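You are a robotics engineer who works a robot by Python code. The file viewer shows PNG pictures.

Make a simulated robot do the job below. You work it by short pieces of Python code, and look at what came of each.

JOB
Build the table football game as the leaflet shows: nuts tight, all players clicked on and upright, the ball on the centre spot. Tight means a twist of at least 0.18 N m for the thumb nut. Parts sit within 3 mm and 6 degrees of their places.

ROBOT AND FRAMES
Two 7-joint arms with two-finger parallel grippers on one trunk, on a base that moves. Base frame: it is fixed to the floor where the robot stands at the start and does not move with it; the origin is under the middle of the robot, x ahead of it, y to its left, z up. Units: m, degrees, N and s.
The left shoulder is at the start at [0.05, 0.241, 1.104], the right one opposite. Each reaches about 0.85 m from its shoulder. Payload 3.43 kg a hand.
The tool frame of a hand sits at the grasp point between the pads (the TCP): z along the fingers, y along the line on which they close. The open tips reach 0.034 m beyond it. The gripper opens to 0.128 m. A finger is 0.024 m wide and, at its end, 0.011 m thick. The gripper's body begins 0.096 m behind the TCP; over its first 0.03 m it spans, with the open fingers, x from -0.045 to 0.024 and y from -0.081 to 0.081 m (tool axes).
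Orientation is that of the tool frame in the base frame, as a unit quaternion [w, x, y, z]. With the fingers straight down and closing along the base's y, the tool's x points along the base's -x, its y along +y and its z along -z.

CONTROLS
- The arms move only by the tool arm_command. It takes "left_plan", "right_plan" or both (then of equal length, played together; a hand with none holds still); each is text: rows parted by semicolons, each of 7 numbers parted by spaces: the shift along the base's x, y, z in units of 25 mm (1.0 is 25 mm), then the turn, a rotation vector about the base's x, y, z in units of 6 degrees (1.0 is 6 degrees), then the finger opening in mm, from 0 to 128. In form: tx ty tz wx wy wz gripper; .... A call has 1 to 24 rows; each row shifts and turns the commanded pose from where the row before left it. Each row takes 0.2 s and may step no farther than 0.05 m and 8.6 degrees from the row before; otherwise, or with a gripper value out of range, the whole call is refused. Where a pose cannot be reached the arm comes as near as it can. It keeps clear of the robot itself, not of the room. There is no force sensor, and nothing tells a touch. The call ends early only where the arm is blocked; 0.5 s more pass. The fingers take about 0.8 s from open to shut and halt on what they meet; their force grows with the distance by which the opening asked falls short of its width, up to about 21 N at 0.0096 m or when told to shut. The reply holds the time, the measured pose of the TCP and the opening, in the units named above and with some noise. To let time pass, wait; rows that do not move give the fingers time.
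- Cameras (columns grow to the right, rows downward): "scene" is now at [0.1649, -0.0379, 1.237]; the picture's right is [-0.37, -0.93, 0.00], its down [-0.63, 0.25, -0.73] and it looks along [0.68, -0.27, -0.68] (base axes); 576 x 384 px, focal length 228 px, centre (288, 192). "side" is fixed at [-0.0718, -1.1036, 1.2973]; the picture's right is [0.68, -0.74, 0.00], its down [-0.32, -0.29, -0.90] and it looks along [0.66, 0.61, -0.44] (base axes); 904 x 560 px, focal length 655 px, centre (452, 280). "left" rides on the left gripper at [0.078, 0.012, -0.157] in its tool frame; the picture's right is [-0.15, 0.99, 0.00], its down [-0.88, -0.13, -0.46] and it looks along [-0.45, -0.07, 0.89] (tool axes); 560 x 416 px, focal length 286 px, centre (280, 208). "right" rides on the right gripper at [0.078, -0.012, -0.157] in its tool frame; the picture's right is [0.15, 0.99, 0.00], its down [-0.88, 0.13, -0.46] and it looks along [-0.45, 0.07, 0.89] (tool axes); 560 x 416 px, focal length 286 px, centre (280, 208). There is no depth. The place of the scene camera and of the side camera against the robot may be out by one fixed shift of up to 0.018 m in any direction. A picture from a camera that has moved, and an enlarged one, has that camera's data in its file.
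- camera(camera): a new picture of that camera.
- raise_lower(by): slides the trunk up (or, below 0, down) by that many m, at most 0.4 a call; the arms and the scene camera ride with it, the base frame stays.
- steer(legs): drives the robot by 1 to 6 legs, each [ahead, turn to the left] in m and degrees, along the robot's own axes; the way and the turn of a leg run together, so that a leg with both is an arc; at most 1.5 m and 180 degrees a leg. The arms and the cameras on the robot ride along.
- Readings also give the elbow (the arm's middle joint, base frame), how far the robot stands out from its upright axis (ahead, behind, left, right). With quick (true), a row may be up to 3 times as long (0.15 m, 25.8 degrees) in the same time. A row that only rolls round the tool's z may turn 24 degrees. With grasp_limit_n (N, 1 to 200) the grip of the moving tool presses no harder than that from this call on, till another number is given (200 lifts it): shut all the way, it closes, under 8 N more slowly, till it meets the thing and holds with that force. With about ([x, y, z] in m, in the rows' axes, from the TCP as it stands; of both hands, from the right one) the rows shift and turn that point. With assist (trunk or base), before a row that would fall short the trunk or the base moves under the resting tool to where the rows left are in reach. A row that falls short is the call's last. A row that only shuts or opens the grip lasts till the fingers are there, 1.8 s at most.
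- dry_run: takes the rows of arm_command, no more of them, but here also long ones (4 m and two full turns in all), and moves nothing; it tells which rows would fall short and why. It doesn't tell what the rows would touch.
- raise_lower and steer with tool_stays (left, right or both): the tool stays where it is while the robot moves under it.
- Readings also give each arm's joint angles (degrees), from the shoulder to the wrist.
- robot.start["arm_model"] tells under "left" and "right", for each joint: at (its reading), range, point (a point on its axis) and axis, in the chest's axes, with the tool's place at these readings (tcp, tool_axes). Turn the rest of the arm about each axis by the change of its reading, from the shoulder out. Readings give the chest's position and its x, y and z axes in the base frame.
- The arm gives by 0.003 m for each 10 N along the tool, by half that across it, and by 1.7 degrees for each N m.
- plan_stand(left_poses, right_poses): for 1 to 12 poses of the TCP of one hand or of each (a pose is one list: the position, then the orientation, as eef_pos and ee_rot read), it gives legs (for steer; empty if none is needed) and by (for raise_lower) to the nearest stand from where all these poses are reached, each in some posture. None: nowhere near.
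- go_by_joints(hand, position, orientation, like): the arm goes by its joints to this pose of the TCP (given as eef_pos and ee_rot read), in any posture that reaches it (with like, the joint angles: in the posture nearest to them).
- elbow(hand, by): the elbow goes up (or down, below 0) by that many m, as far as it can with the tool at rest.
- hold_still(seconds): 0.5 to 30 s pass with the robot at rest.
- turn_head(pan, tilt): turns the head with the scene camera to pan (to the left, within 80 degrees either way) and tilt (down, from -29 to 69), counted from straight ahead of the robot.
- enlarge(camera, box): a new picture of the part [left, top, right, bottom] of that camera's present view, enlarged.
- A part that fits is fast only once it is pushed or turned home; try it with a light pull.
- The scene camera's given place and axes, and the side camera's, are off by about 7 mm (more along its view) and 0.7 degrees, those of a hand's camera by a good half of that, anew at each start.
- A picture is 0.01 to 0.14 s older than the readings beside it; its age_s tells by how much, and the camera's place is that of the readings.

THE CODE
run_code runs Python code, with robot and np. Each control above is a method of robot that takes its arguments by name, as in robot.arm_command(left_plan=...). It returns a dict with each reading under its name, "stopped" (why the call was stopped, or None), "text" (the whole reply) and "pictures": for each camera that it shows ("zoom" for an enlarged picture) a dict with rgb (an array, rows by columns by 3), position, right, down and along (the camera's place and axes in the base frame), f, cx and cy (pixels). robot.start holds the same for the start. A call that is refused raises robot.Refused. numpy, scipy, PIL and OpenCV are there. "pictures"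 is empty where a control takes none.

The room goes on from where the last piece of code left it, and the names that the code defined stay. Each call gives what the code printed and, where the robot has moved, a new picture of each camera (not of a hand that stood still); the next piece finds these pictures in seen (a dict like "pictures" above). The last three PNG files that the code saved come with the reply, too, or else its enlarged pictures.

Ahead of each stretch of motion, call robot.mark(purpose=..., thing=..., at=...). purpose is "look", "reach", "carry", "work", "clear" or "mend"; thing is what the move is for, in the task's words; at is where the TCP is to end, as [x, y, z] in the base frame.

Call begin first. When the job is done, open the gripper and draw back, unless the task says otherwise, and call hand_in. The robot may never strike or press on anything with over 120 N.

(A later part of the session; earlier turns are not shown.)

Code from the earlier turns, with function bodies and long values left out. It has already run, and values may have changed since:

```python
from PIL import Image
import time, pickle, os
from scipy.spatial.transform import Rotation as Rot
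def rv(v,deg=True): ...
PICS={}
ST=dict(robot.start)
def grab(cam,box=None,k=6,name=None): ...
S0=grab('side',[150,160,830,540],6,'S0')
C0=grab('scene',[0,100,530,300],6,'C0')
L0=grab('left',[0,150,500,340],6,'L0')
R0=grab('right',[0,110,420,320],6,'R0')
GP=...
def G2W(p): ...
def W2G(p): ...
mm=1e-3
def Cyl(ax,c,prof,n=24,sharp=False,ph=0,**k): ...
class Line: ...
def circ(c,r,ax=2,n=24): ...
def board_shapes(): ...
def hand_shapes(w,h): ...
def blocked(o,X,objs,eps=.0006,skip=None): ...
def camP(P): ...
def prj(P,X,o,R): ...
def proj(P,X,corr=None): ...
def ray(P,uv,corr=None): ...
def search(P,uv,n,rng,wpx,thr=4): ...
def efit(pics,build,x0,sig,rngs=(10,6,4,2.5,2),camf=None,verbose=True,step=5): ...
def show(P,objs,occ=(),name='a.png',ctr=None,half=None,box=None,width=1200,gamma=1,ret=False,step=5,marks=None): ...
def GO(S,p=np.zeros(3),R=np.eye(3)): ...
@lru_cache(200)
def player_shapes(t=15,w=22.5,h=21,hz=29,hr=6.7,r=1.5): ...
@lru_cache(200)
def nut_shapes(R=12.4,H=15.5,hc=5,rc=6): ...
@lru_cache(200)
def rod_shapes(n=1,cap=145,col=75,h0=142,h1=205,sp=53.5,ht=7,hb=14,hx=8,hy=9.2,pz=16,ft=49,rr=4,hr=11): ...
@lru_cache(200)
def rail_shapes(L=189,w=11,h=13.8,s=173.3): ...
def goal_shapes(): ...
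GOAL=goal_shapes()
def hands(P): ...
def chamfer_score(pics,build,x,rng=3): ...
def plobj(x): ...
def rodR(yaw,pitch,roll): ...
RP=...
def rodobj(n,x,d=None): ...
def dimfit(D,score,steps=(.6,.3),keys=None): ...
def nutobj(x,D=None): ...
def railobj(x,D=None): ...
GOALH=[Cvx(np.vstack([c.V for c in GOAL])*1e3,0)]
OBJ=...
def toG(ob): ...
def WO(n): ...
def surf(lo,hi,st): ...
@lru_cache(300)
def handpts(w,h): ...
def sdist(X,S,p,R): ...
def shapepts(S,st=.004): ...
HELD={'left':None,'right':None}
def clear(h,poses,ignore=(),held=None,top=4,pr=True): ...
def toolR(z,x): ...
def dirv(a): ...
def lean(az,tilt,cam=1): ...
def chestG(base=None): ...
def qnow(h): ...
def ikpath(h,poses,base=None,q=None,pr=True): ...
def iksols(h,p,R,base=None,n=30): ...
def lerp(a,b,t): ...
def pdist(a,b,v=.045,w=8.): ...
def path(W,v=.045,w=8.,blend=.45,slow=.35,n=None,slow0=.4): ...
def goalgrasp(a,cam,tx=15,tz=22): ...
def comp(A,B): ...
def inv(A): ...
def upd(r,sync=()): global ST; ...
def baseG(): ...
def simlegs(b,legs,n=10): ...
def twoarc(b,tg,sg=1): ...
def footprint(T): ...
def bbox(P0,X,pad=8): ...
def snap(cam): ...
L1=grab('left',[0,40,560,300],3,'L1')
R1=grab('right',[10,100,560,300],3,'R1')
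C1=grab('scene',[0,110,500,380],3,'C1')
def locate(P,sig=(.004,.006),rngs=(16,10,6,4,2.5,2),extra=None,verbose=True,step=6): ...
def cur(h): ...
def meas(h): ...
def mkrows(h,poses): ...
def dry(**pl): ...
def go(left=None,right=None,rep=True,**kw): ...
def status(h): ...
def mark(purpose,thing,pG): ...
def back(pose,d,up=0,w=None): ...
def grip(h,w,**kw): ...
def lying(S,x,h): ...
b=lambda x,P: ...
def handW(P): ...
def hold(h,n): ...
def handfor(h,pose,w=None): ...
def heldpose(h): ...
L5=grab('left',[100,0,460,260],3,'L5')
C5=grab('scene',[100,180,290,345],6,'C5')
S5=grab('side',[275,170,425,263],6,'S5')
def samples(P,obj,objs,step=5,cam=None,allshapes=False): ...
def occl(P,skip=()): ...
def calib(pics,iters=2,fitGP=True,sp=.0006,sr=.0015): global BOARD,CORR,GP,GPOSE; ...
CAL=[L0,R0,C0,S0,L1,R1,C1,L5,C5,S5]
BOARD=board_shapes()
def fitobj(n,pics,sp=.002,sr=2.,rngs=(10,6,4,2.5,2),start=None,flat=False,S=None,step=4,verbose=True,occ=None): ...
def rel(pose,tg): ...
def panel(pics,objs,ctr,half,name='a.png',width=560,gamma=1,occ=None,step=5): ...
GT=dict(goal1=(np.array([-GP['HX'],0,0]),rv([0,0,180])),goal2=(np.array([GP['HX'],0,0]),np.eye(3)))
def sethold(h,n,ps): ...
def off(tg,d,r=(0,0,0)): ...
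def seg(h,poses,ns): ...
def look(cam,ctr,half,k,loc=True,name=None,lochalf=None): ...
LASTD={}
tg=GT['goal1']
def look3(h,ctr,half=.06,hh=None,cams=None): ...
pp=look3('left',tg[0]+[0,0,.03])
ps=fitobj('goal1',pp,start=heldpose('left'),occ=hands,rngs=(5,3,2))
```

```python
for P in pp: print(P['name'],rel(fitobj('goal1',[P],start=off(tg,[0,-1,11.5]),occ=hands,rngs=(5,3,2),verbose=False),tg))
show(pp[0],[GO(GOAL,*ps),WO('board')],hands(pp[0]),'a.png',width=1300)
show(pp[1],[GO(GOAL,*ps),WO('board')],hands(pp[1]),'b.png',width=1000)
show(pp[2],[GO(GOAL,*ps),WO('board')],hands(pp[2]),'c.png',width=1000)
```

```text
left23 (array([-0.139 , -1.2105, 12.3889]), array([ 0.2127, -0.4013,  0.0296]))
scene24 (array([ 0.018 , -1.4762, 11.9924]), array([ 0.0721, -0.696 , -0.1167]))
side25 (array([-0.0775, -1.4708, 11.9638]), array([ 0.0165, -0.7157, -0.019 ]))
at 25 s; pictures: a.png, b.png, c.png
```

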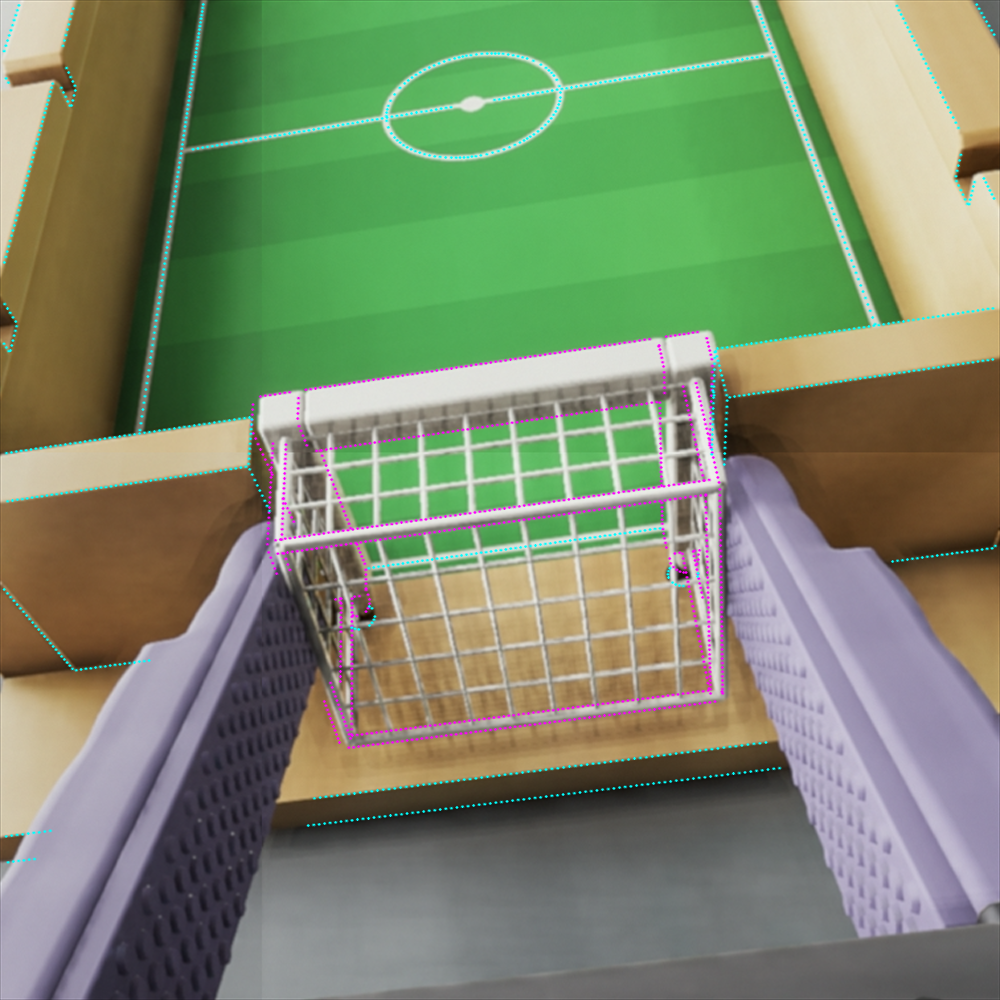

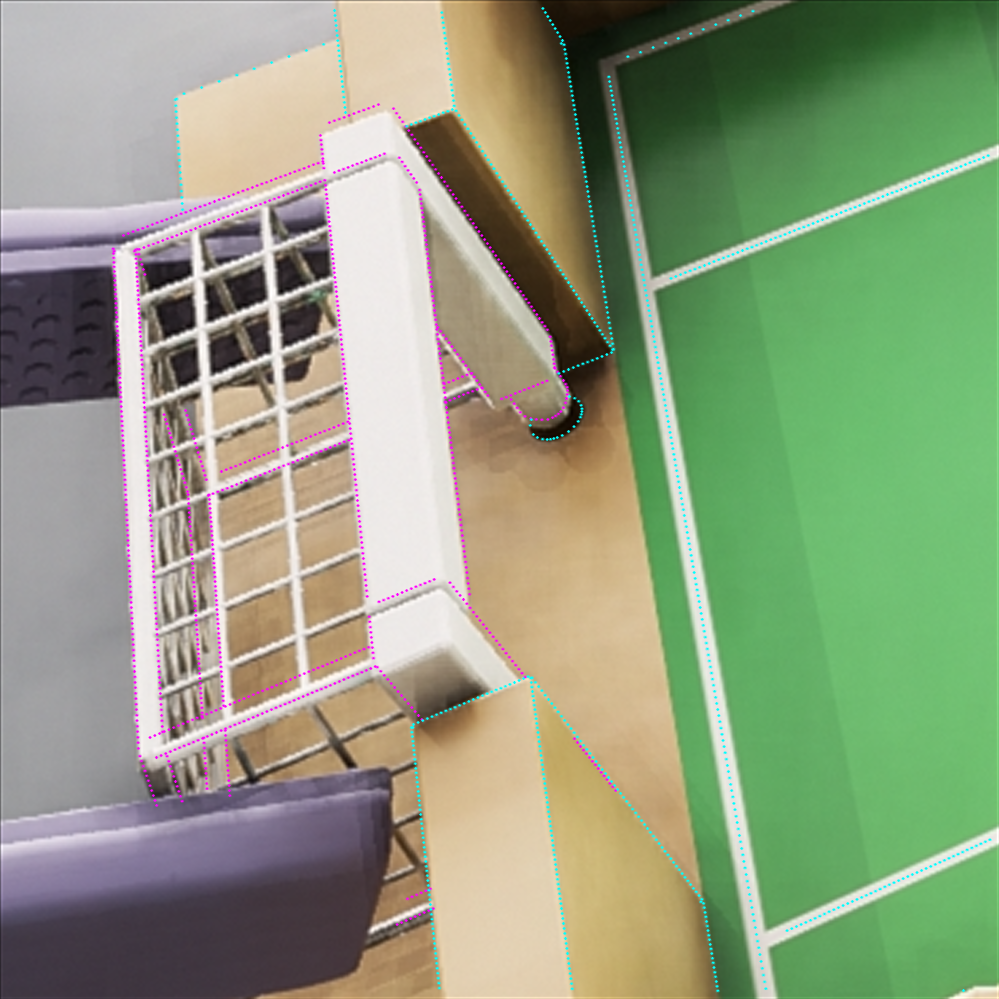

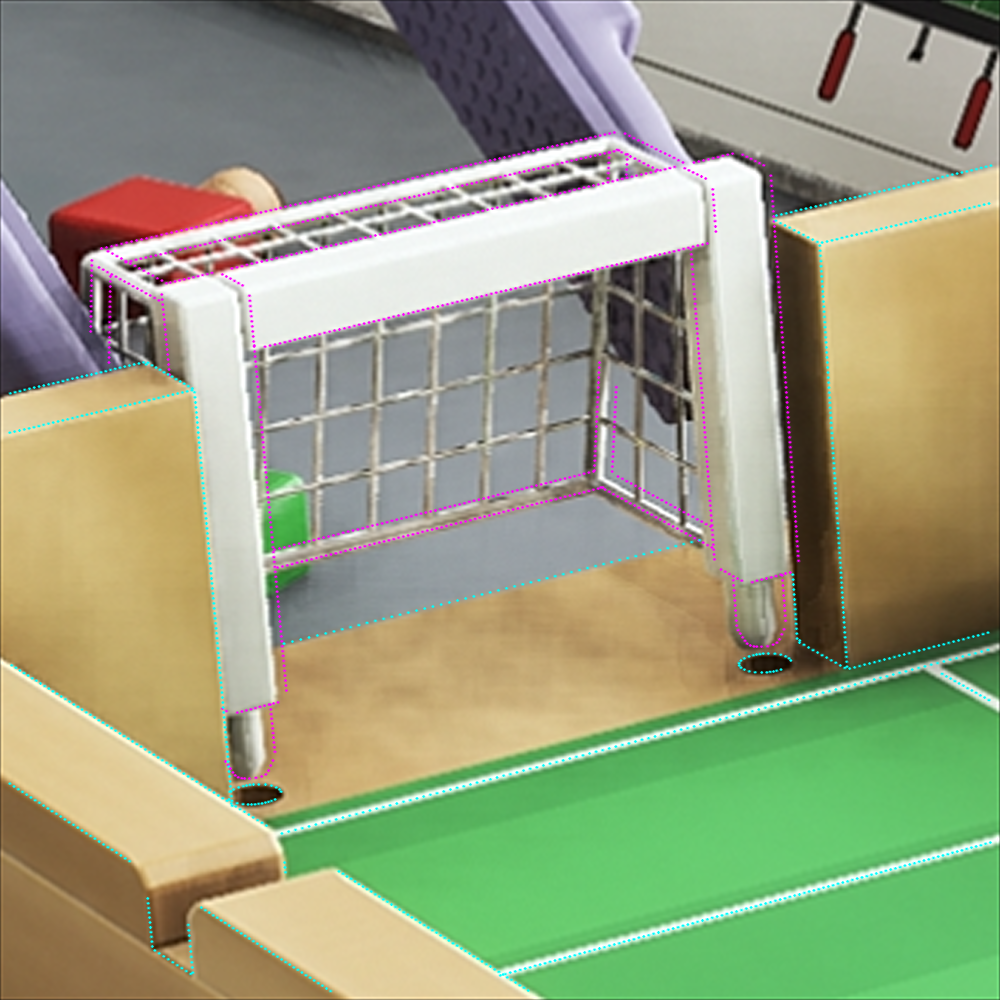

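```python
def fitbest(n,pics,start,tries=((0,0,0),(1.2,0,0),(-1.2,0,0),(0,1.2,0),(0,-1.2,0),(0,0,1.2),(0,0,-1.2)),S=None,occ=hands,verbose=True,**k):
    S=S or OBJ[n][0];R=[];O={id(P):[WO('board')]+occ(P) for P in pics}
    for d in tries:
        ps=fitobj(n,pics,start=off(start,d),S=S,occ=occ,verbose=False,**{**dict(rngs=(8,6,4,3,2),step=5),**k})
        R.append((chamfer_score(pics,lambda x,P:([GO(S,*ps)],O[id(P)]),0),ps))
    R.sort(key=lambda t:-t[0])
    if verbose: print(' scores',[round(r[0]) for r in R],'spread',np.round([np.linalg.norm(r[1][0]-R[0][1][0])*1e3 for r in R],1))
    return fitobj(n,pics,start=R[0][1],S=S,occ=occ,verbose=False,**{**k,**dict(rngs=(3,2,2),step=4)})
t0=time.time();ps=fitbest('goal1',pp,heldpose('left'));print(rel(ps,tg),time.time()-t0)
sethold('left','goal1',ps)
go(left=seg('left',[handfor('left',off(tg,[0,0,10.5]))]*2,[1,2]))
pp=look3('left',tg[0]+[0,0,.03])
ps=fitbest('goal1',pp,heldpose('left'));print(rel(ps,tg))
panel(pp[1:],[GO(GOAL,*ps),WO('board')],tg[0]+[0,.035,.004],.015,width=700)
```

```text
scores [1295, 1291, 1291, 1290, 1290, 1269, 1049] spread [0.  0.1 0.  0.  0.1 0.2 2.4]
(array([ 0.0668, -1.5114, 12.1979]), array([ 0.0062, -0.5195, -0.0864])) 4.054065227508545
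 left t=25.7 G [-228.4   -0.9   48.5] err [ 1.6 -1.  -0.7] [-0.04 -0.16  0.  ] grip 71.7 q [81.1, 60.8, -104.3, 95.8, -27.4, 43.0, -90.9] z 1.103
locate left shift mm [-0.2444 -0.4441  1.3908] rot deg [-0.0108 -0.0391  0.0096] score 824
locate scene shift mm [-0.0017 -0.3776  1.1583] rot deg [-0.0074  0.0026 -0.0049] score 327
 scores [1332, 1332, 1331, 1330, 1329, 1328, 1327] spread [0.  0.1 0.  0.  0.  0.  0. ]
(array([0.471 , 0.2941, 9.92  ]), array([-0.0513, -0.5774, -0.0645]))
at 26 s; pictures: scene, side, a.png
```

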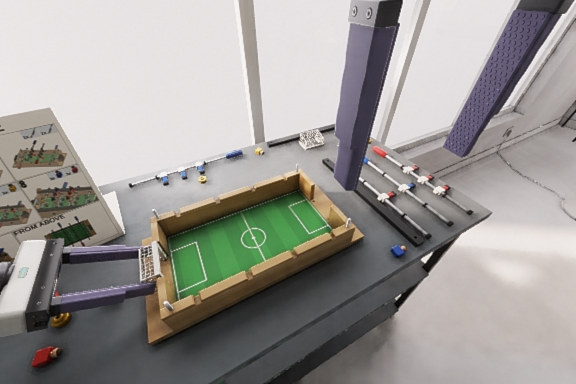

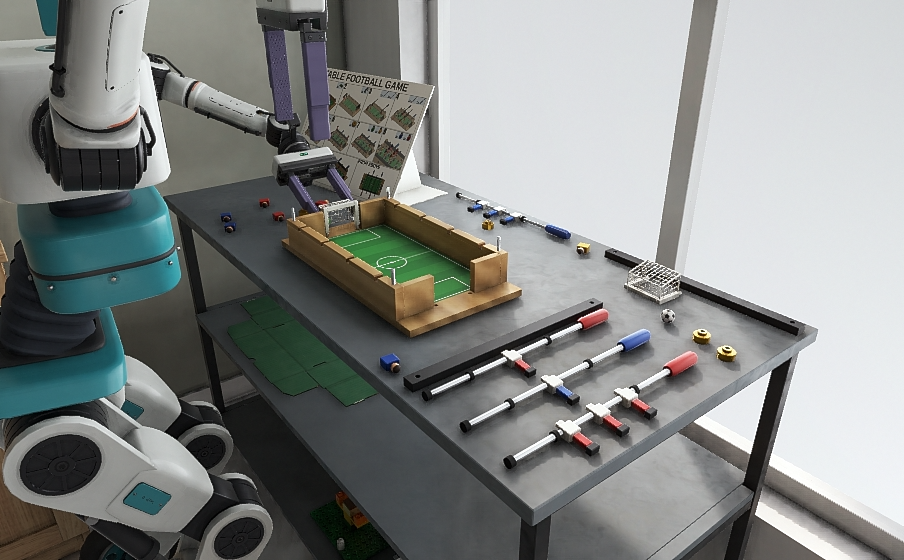

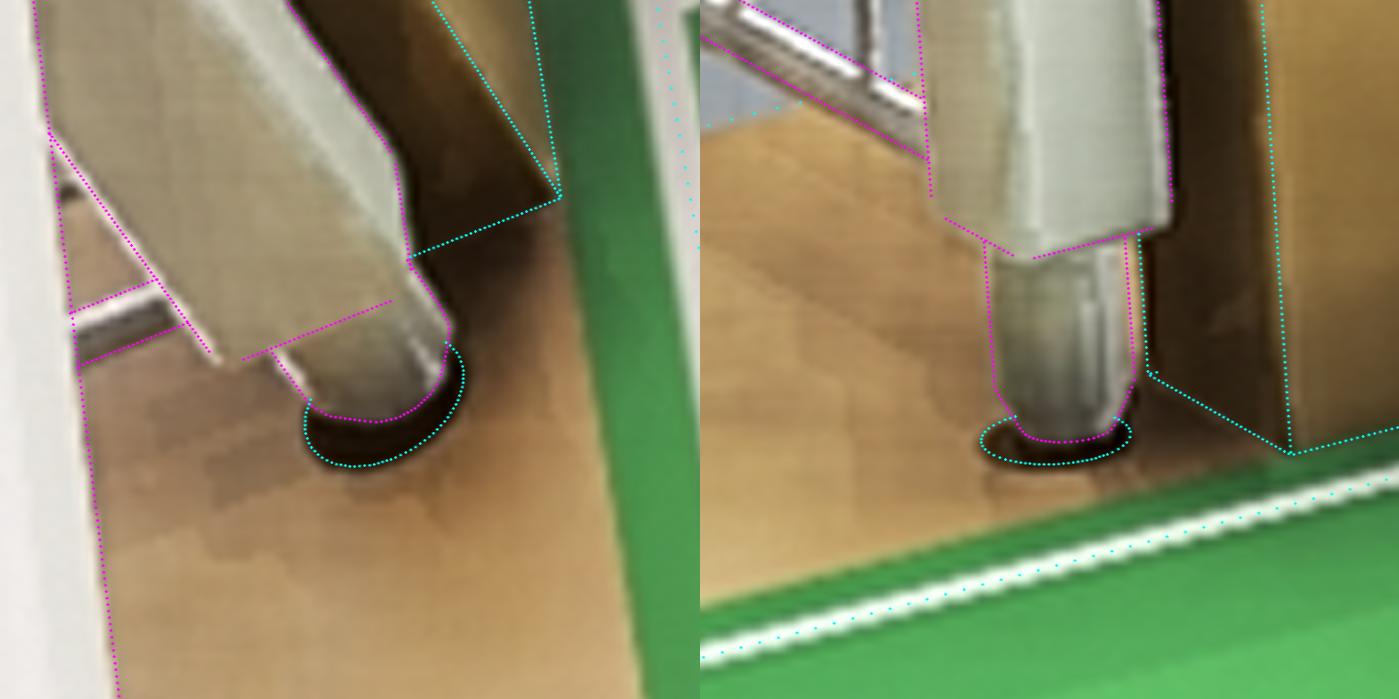

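```python
def shift(h,d,w=None): c=cur(h);return (c[0]+np.array(d)*mm,c[1],c[2] if w is None else w)
sethold('left','goal1',ps)
mark('work','goal',shift('left',[0,0,-11])[0])
go(left=seg('left',[shift('left',[-.3,-.2,-3]),shift('left',[-.3,-.2,-11]),shift('left',[-.3,-.2,-11])],[2,3,1]))
pp=look3('left',tg[0]+[0,0,.025])
ps=fitbest('goal1',pp,off(tg,[0,0,1.5]),tries=((0,0,0),(0,0,3),(0,0,6),(0,0,-1.5)));print(rel(ps,tg))
panel(pp[1:],[GO(GOAL,*ps)],tg[0]+[0,.01,.02],.05,width=800)
```

```text
left t=27.0 G [-230.2   -0.9   38.3] err [ 0.2 -0.8  0.1] [-0.14 -0.28  0.03] grip 71.7 q [79.6, 60.4, -104.0, 95.1, -27.1, 42.6, -92.3] z 1.103
locate left shift mm [ 0.9952 -0.8828  1.6358] rot deg [ 0.1    -0.1306 -0.0058] score 896
locate scene shift mm [ 0.0477 -0.372   1.1603] rot deg [-0.0055  0.0071 -0.0024] score 351
 scores [1276, 1274, 933, 703] spread [0.  0.  3.  6.3]
(array([ 0.3572, -0.3799,  0.8641]), array([ 0.0935, -0.6321, -0.0704]))
at 27 s; pictures: scene, left, side, a.png
```

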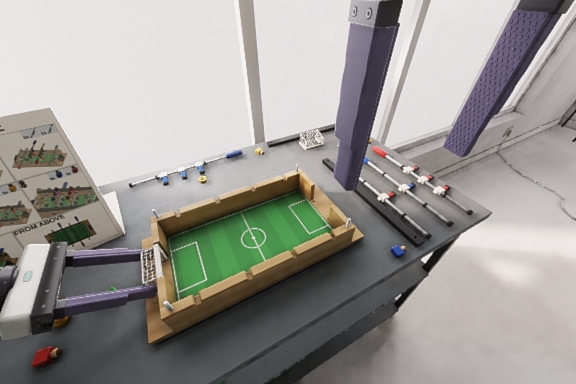

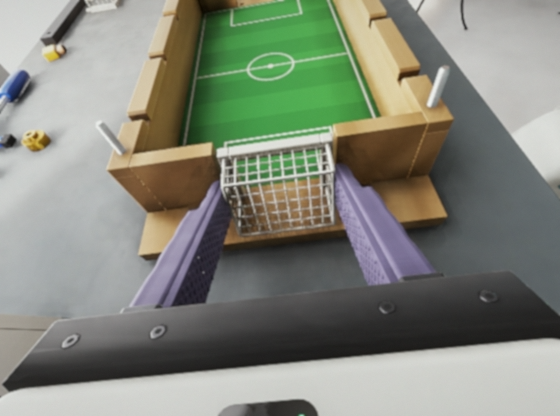

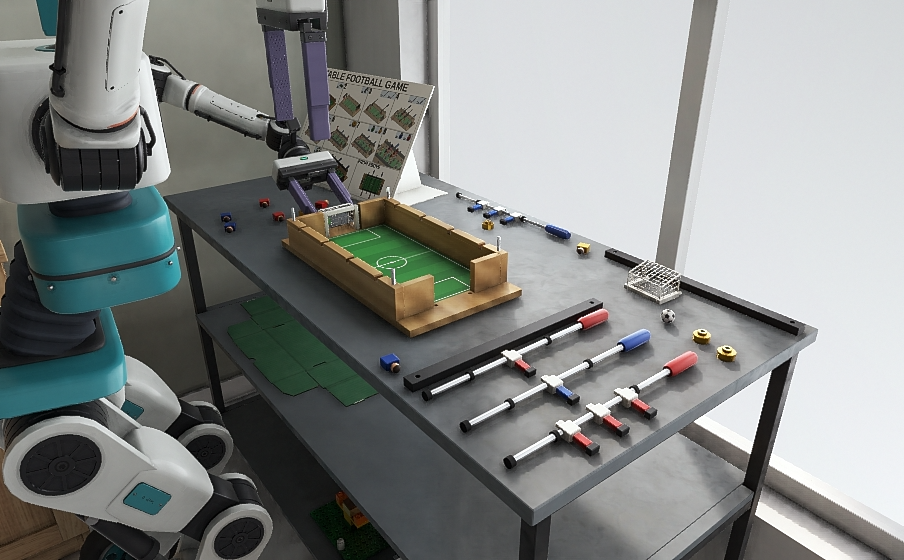

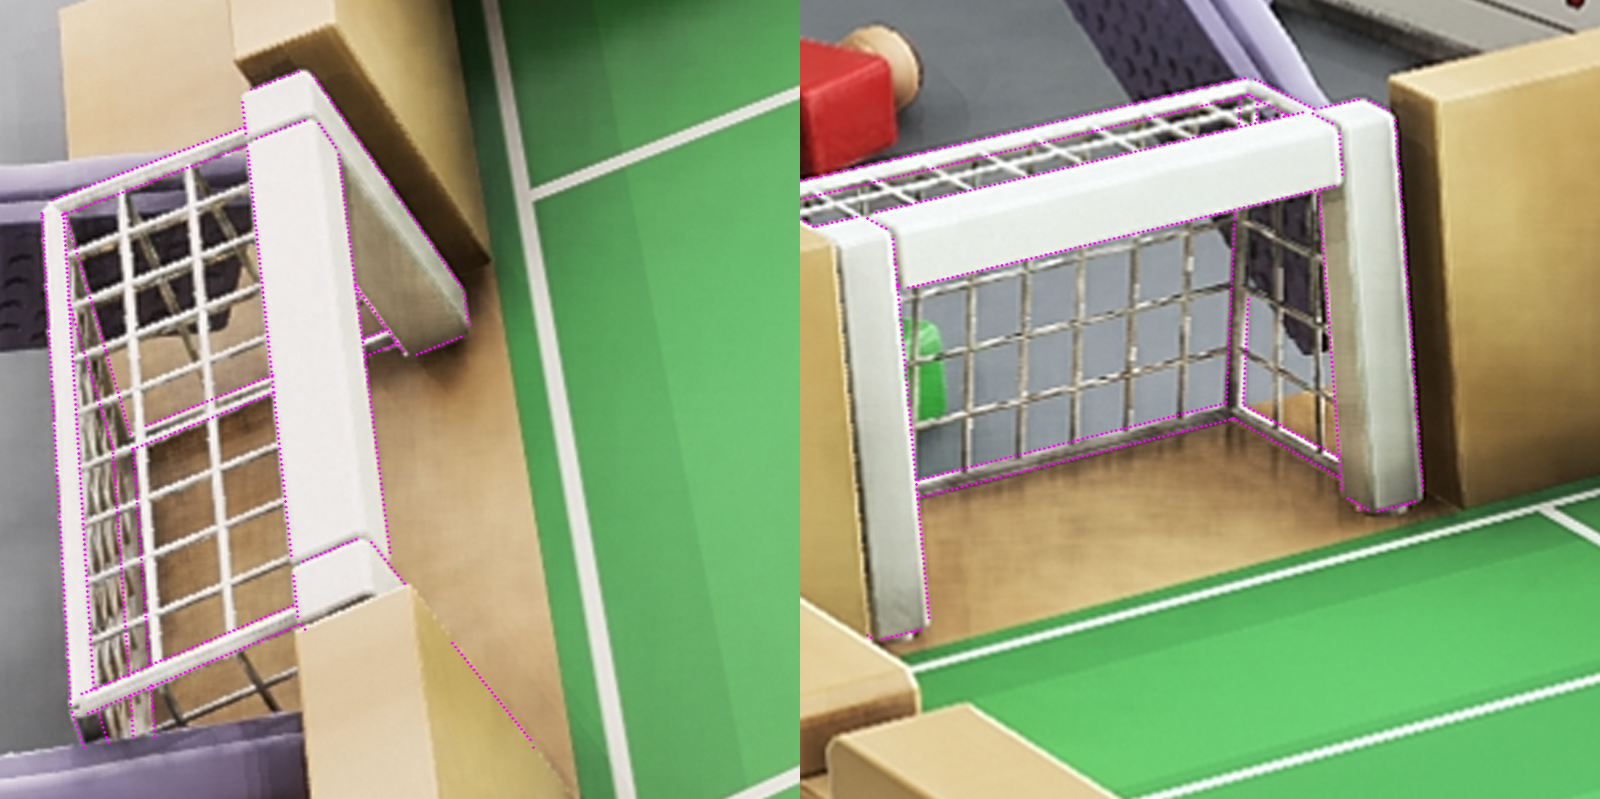

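```python
go(left=seg('left',[shift('left',[0,0,-2.5])]*2,[2,2]))
pp=look3('left',tg[0]+[0,0,.025])
ps=fitbest('goal1',pp,off(tg,[0,0,.5]),tries=((0,0,0),(0,0,-1)));print(rel(ps,tg))
print('in hand',comp(inv(handW(pp[0])),GO(GOAL,*ps)[1:])[0]*1e3, HELD['left'][1]*1e3)
panel(pp[1:],[],tg[0]+[0,.02,.01],.03,width=800)
```

```text
left t=27.9 G [-229.8   -0.7   38.3] err [ 0.5 -0.6  2.6] [-0.15  0.26 -0.04] grip 71.7 q [79.8, 60.3, -104.2, 95.2, -27.5, 42.6, -91.8] z 1.103
locate left shift mm [ 1.1039 -0.7083  2.0378] rot deg [-0.004  -0.075  -0.0034] score 910
locate scene shift mm [ 0.0901 -0.3265  1.1535] rot deg [-0.0061  0.0078 -0.0051] score 352
 scores [1250, 1248] spread [0.  0.1]
(array([ 0.4084, -0.1757,  0.4174]), array([ 0.0852, -0.2818, -0.027 ]))
in hand [-12.2718   0.5721  57.2016] [-12.298   -0.0626  58.0744]
at 28 s; pictures: scene, side, a.png
```

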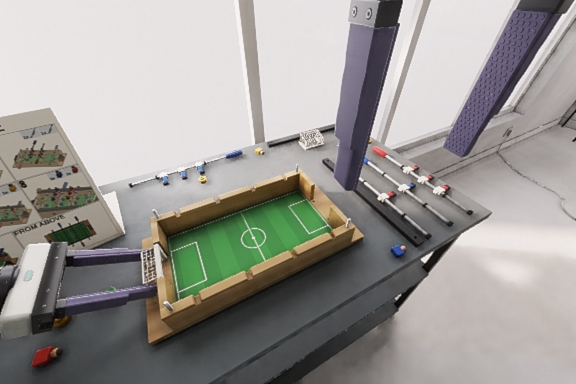

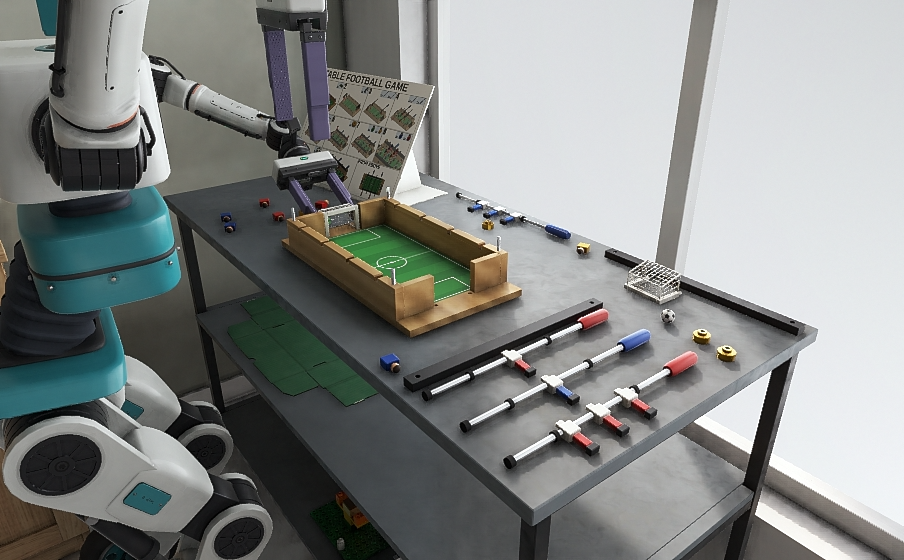

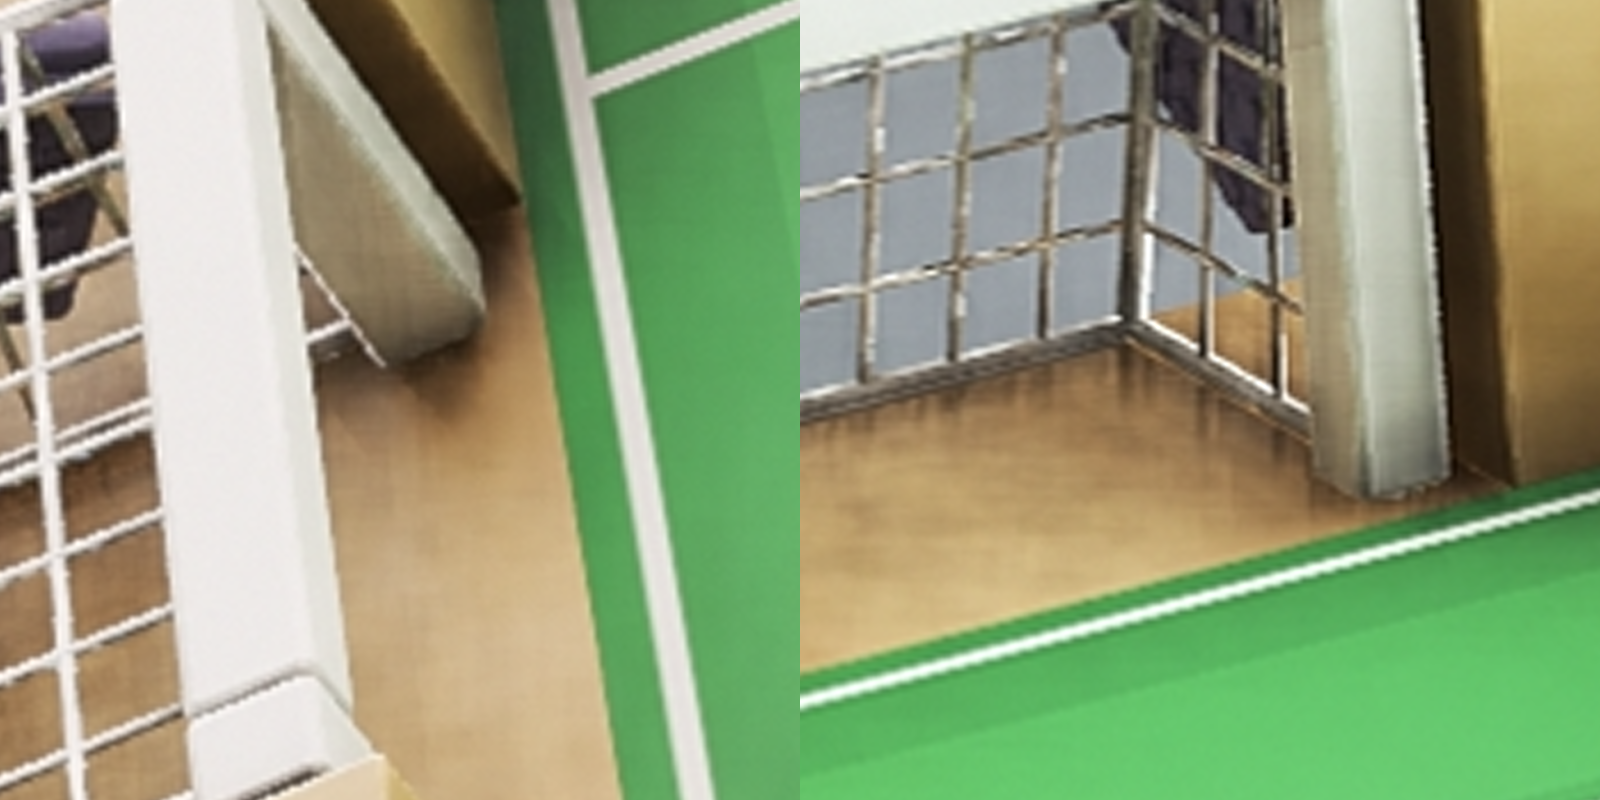

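```python
go(left=seg('left',[shift('left',[0,0,5.8])]*2,[2,2]))
pp=look3('left',tg[0]+[0,0,.025])
ps=fitbest('goal1',pp,off(tg,[0,0,.5]),tries=((0,0,0),(0,0,1.5)));print(rel(ps,tg))
print('in hand',comp(inv(handW(pp[0])),GO(GOAL,*ps)[1:])[0]*1e3, HELD['left'][1]*1e3)
```

```text
left t=28.8 G [-230.1   -0.3   41.8] err [ 0.2 -0.2  0.3] [0.11 0.17 0.01] grip 71.7 q [80.3, 60.5, -104.2, 95.7, -27.9, 42.4, -91.3] z 1.103
locate left shift mm [ 0.6584 -1.1368  1.8949] rot deg [ 0.0882 -0.1089  0.0164] score 879
locate scene shift mm [ 0.0318 -0.3897  1.1117] rot deg [-0.0051  0.0056 -0.0025] score 347
 scores [1269, 1243] spread [0.  0.2]
(array([ 0.2784, -0.3056,  2.4031]), array([ 0.2196, -0.0016, -0.0243]))
in hand [-12.3208   0.5969  57.1623] [-12.298   -0.0626  58.0744]
at 29 s; pictures: scene, side, 323_zoom.png, 325_zoom.png, 327_zoom.png
```

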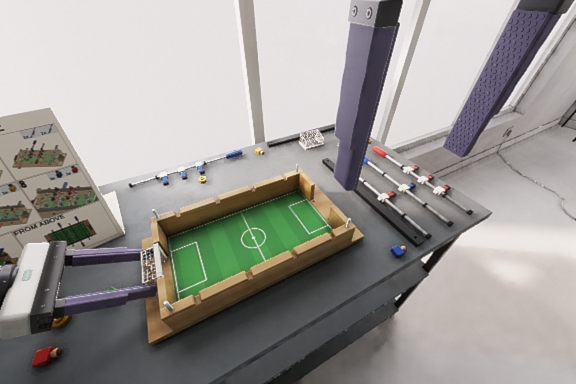

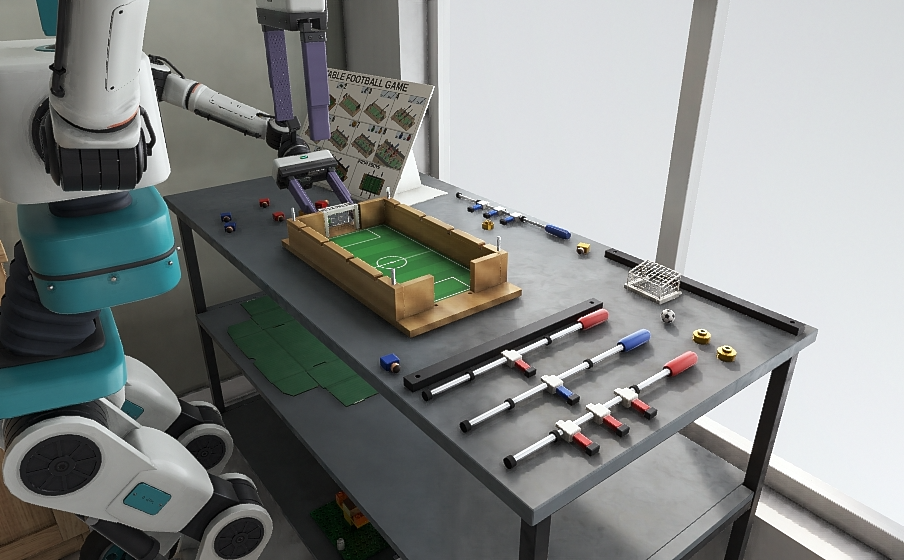

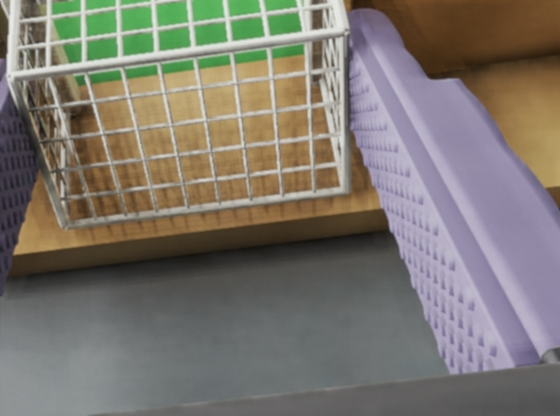

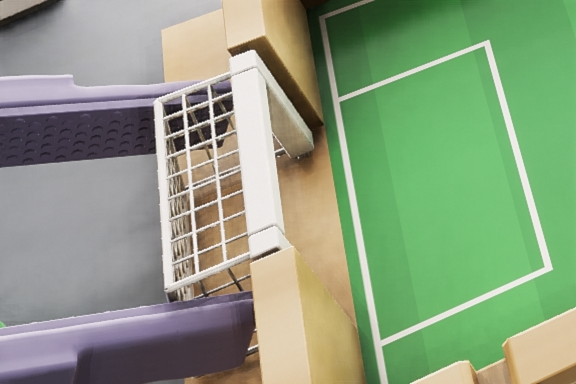

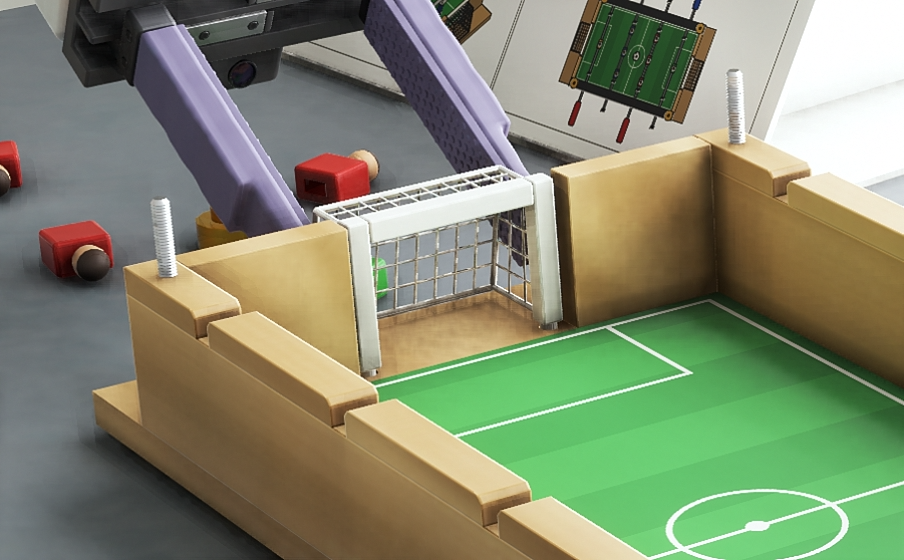

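```python
sethold('left','goal1',ps)
a=handfor('left',off(tg,[.2,-.2,.5],[0,.8,0]),64);b=handfor('left',off(tg,[.2,-.2,-6],[0,1.8,0]),64)
go(left=seg('left',[a,b,b],[1,3,2]),grasp_limit_n=14)
pp=look3('left',tg[0]+[0,0,.025])
ps=fitbest('goal1',pp,off(tg,[0,0,.3]),tries=((0,0,0),(0,0,-1)));print(rel(ps,tg))
print('in hand',comp(inv(handW(pp[0])),GO(GOAL,*ps)[1:])[0]*1e3)
panel(pp[1:],[],tg[0]+[0,.02,.01],.03,width=800)
```

```text
left t=30.1 G [-228.9   -1.1   39.3] err [ 0.2 -1.2  4.8] [-0.01 -0.6  -0.06] grip 71.7 q [82.1, 59.8, -106.5, 95.4, -27.8, 42.0, -90.8] z 1.105
locate left shift mm [-0.3215 -0.7824  1.5068] rot deg [-0.044  -0.0892 -0.0122] score 891
locate scene shift mm [ 0.0086 -0.3691  1.3426] rot deg [ 0.0006  0.0101 -0.0012] score 362
 scores [1225, 1208] spread [0.  0.3]
(array([0.4743, 0.0499, 0.0647]), array([-0.0292,  0.1969, -0.0305]))
in hand [-11.7776   0.5934  57.2464]
at 30 s; pictures: scene, side, a.png
```

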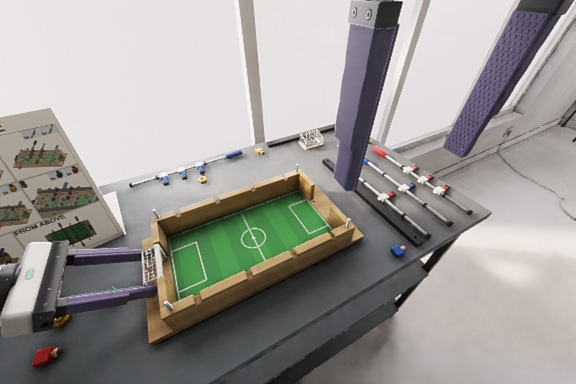

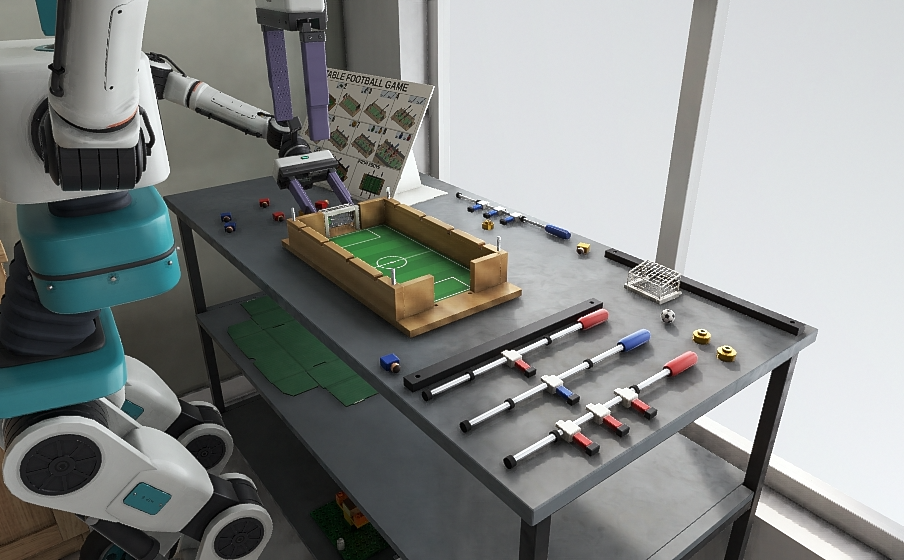

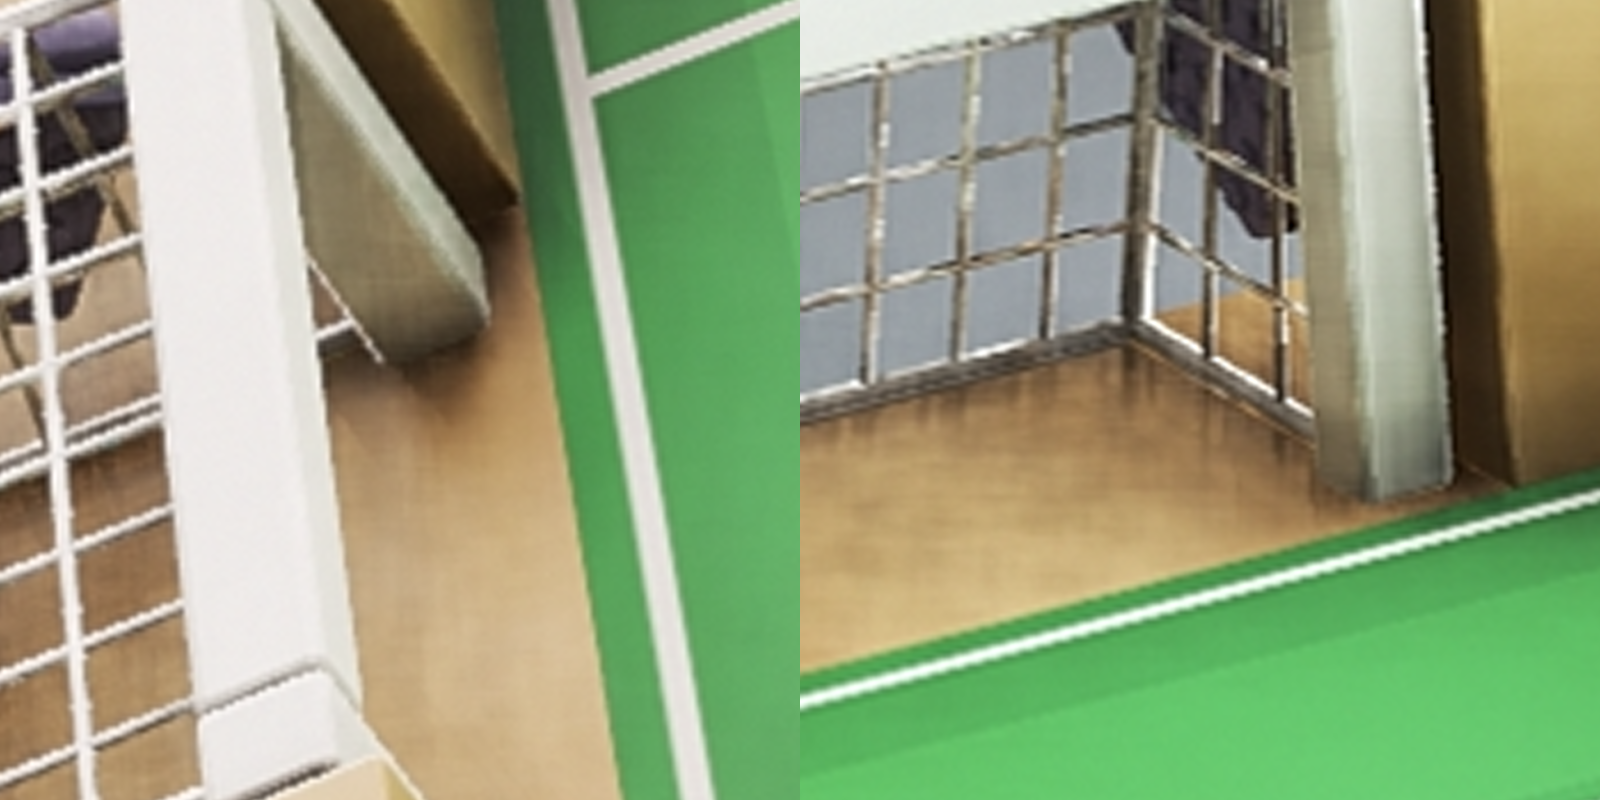

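```python
a=handfor('left',off(tg,[.2,-.2,1.8],[0,.3,0]),64)
go(left=seg('left',[a,a],[2,2]))
pp=look3('left',tg[0]+[0,0,.025])
ps=fitbest('goal1',pp,off(tg,[0,0,.3]),tries=((0,0,0),(0,0,1.5)));print(rel(ps,tg))
print('in hand',comp(inv(handW(pp[0])),GO(GOAL,*ps)[1:])[0]*1e3)
panel(pp[1:],[],tg[0]+[0,.02,.01],.03,width=600)
```

```text
left t=31.0 G [-230.1   -0.8   41.3] err [ 0.1 -0.9  0.1] [-0.15  0.34 -0.07] grip 71.7 q [81.8, 60.3, -106.0, 95.5, -27.3, 42.5, -91.1] z 1.102
locate left shift mm [ 0.0986 -0.0889  2.4101] rot deg [ 0.0948 -0.1208  0.0286] score 882
locate scene shift mm [ 0.0246 -0.3352  1.2286] rot deg [-0.006   0.0048 -0.0047] score 347
 scores [1231, 1229] spread [0. 0.]
(array([-0.3303, -0.3024,  2.3568]), array([-0.2124, -0.5486,  0.0547]))
in hand [-11.6371   0.6088  57.287 ]
at 31 s; pictures: scene, side, a.png
```

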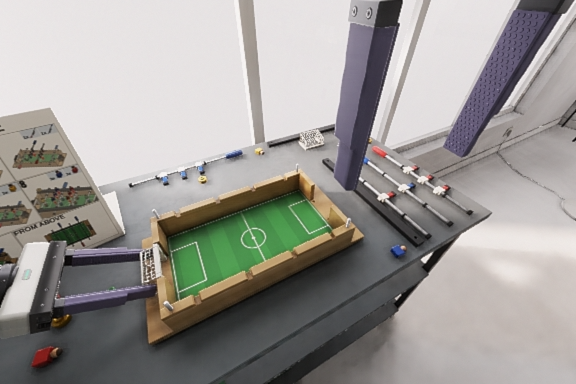

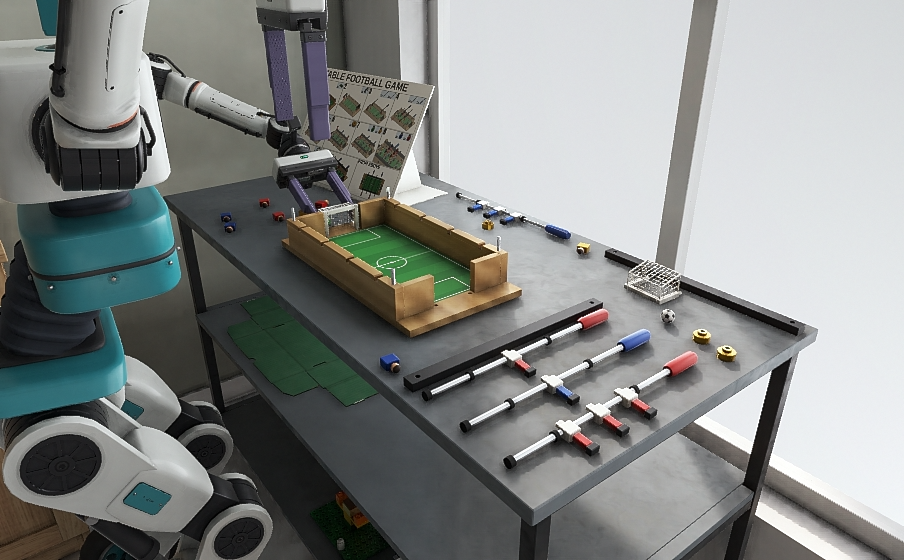

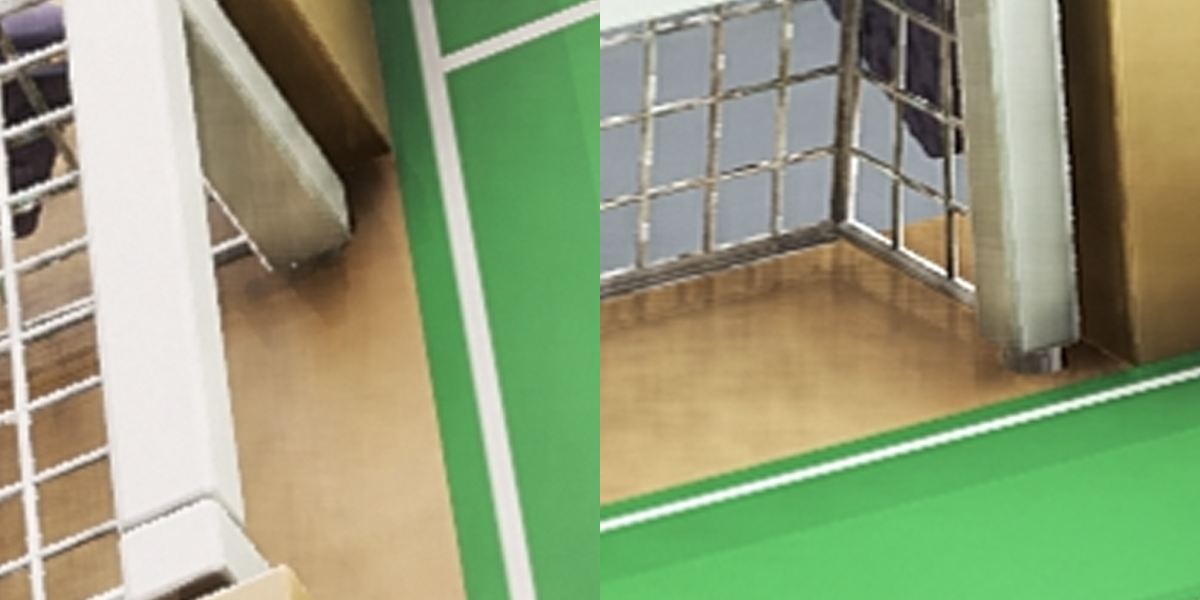

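```python
a=shift('left',[.3,.2,-3.2]);go(left=[a,a,a[:2]+(84,),a[:2]+(86,)],rep=False)
HELD['left']=None;OBJ['goal1'][1:]=GT['goal1']
c=cur('left');park=(np.array([-.44,-.10,.17]),lean(180,25,-1),60)
P=path([c,back(c,.05,.01),park],slow=.6);print(len(P));clear('left',P);ikpath('left',P)
mark('clear','goal',park[0]);go(left=P);print(W2G(ST['left_elbow']))
pp=look3('left',tg[0]+[0,0,.025],cams=('scene','side'))
ps=fitbest('goal1',pp,tg,tries=((0,0,0),(0,0,1.5)));print(rel(ps,tg));OBJ['goal1'][1:]=ps
panel(pp,[],tg[0]+[0,0,.025],.055,width=600)
```

```text
8
 clear left ['fing-goal1 7@0', 'fing-board 23@0', 'fing-green 39@0', 'fing-table 42@0']
 ik left maxerr 0.0@7 end [ 96.  90. -81. 115. -62.  90. -56.] min j4 96 j7 -90..-56 j6 46..90
 left t=35.3 G [-439.8 -100.8  170.6] err [ 0.2 -0.8  0.6] [-0.13  0.23  0.19] grip 60.7 q [110.8, 90.2, -95.6, 115.1, -62.6, 90.1, -55.5] z 1.102
[-0.6746 -0.3581  0.3118]
locate scene shift mm [ 0.0839 -0.3761  1.2086] rot deg [-0.0018  0.011  -0.0026] score 358
 scores [714, 714] spread [0.  0.1]
(array([-0.2684, -0.3629,  0.063 ]), array([ 0.0559, -0.1833, -0.0082]))
at 35 s; pictures: scene, left, side, a.png
```

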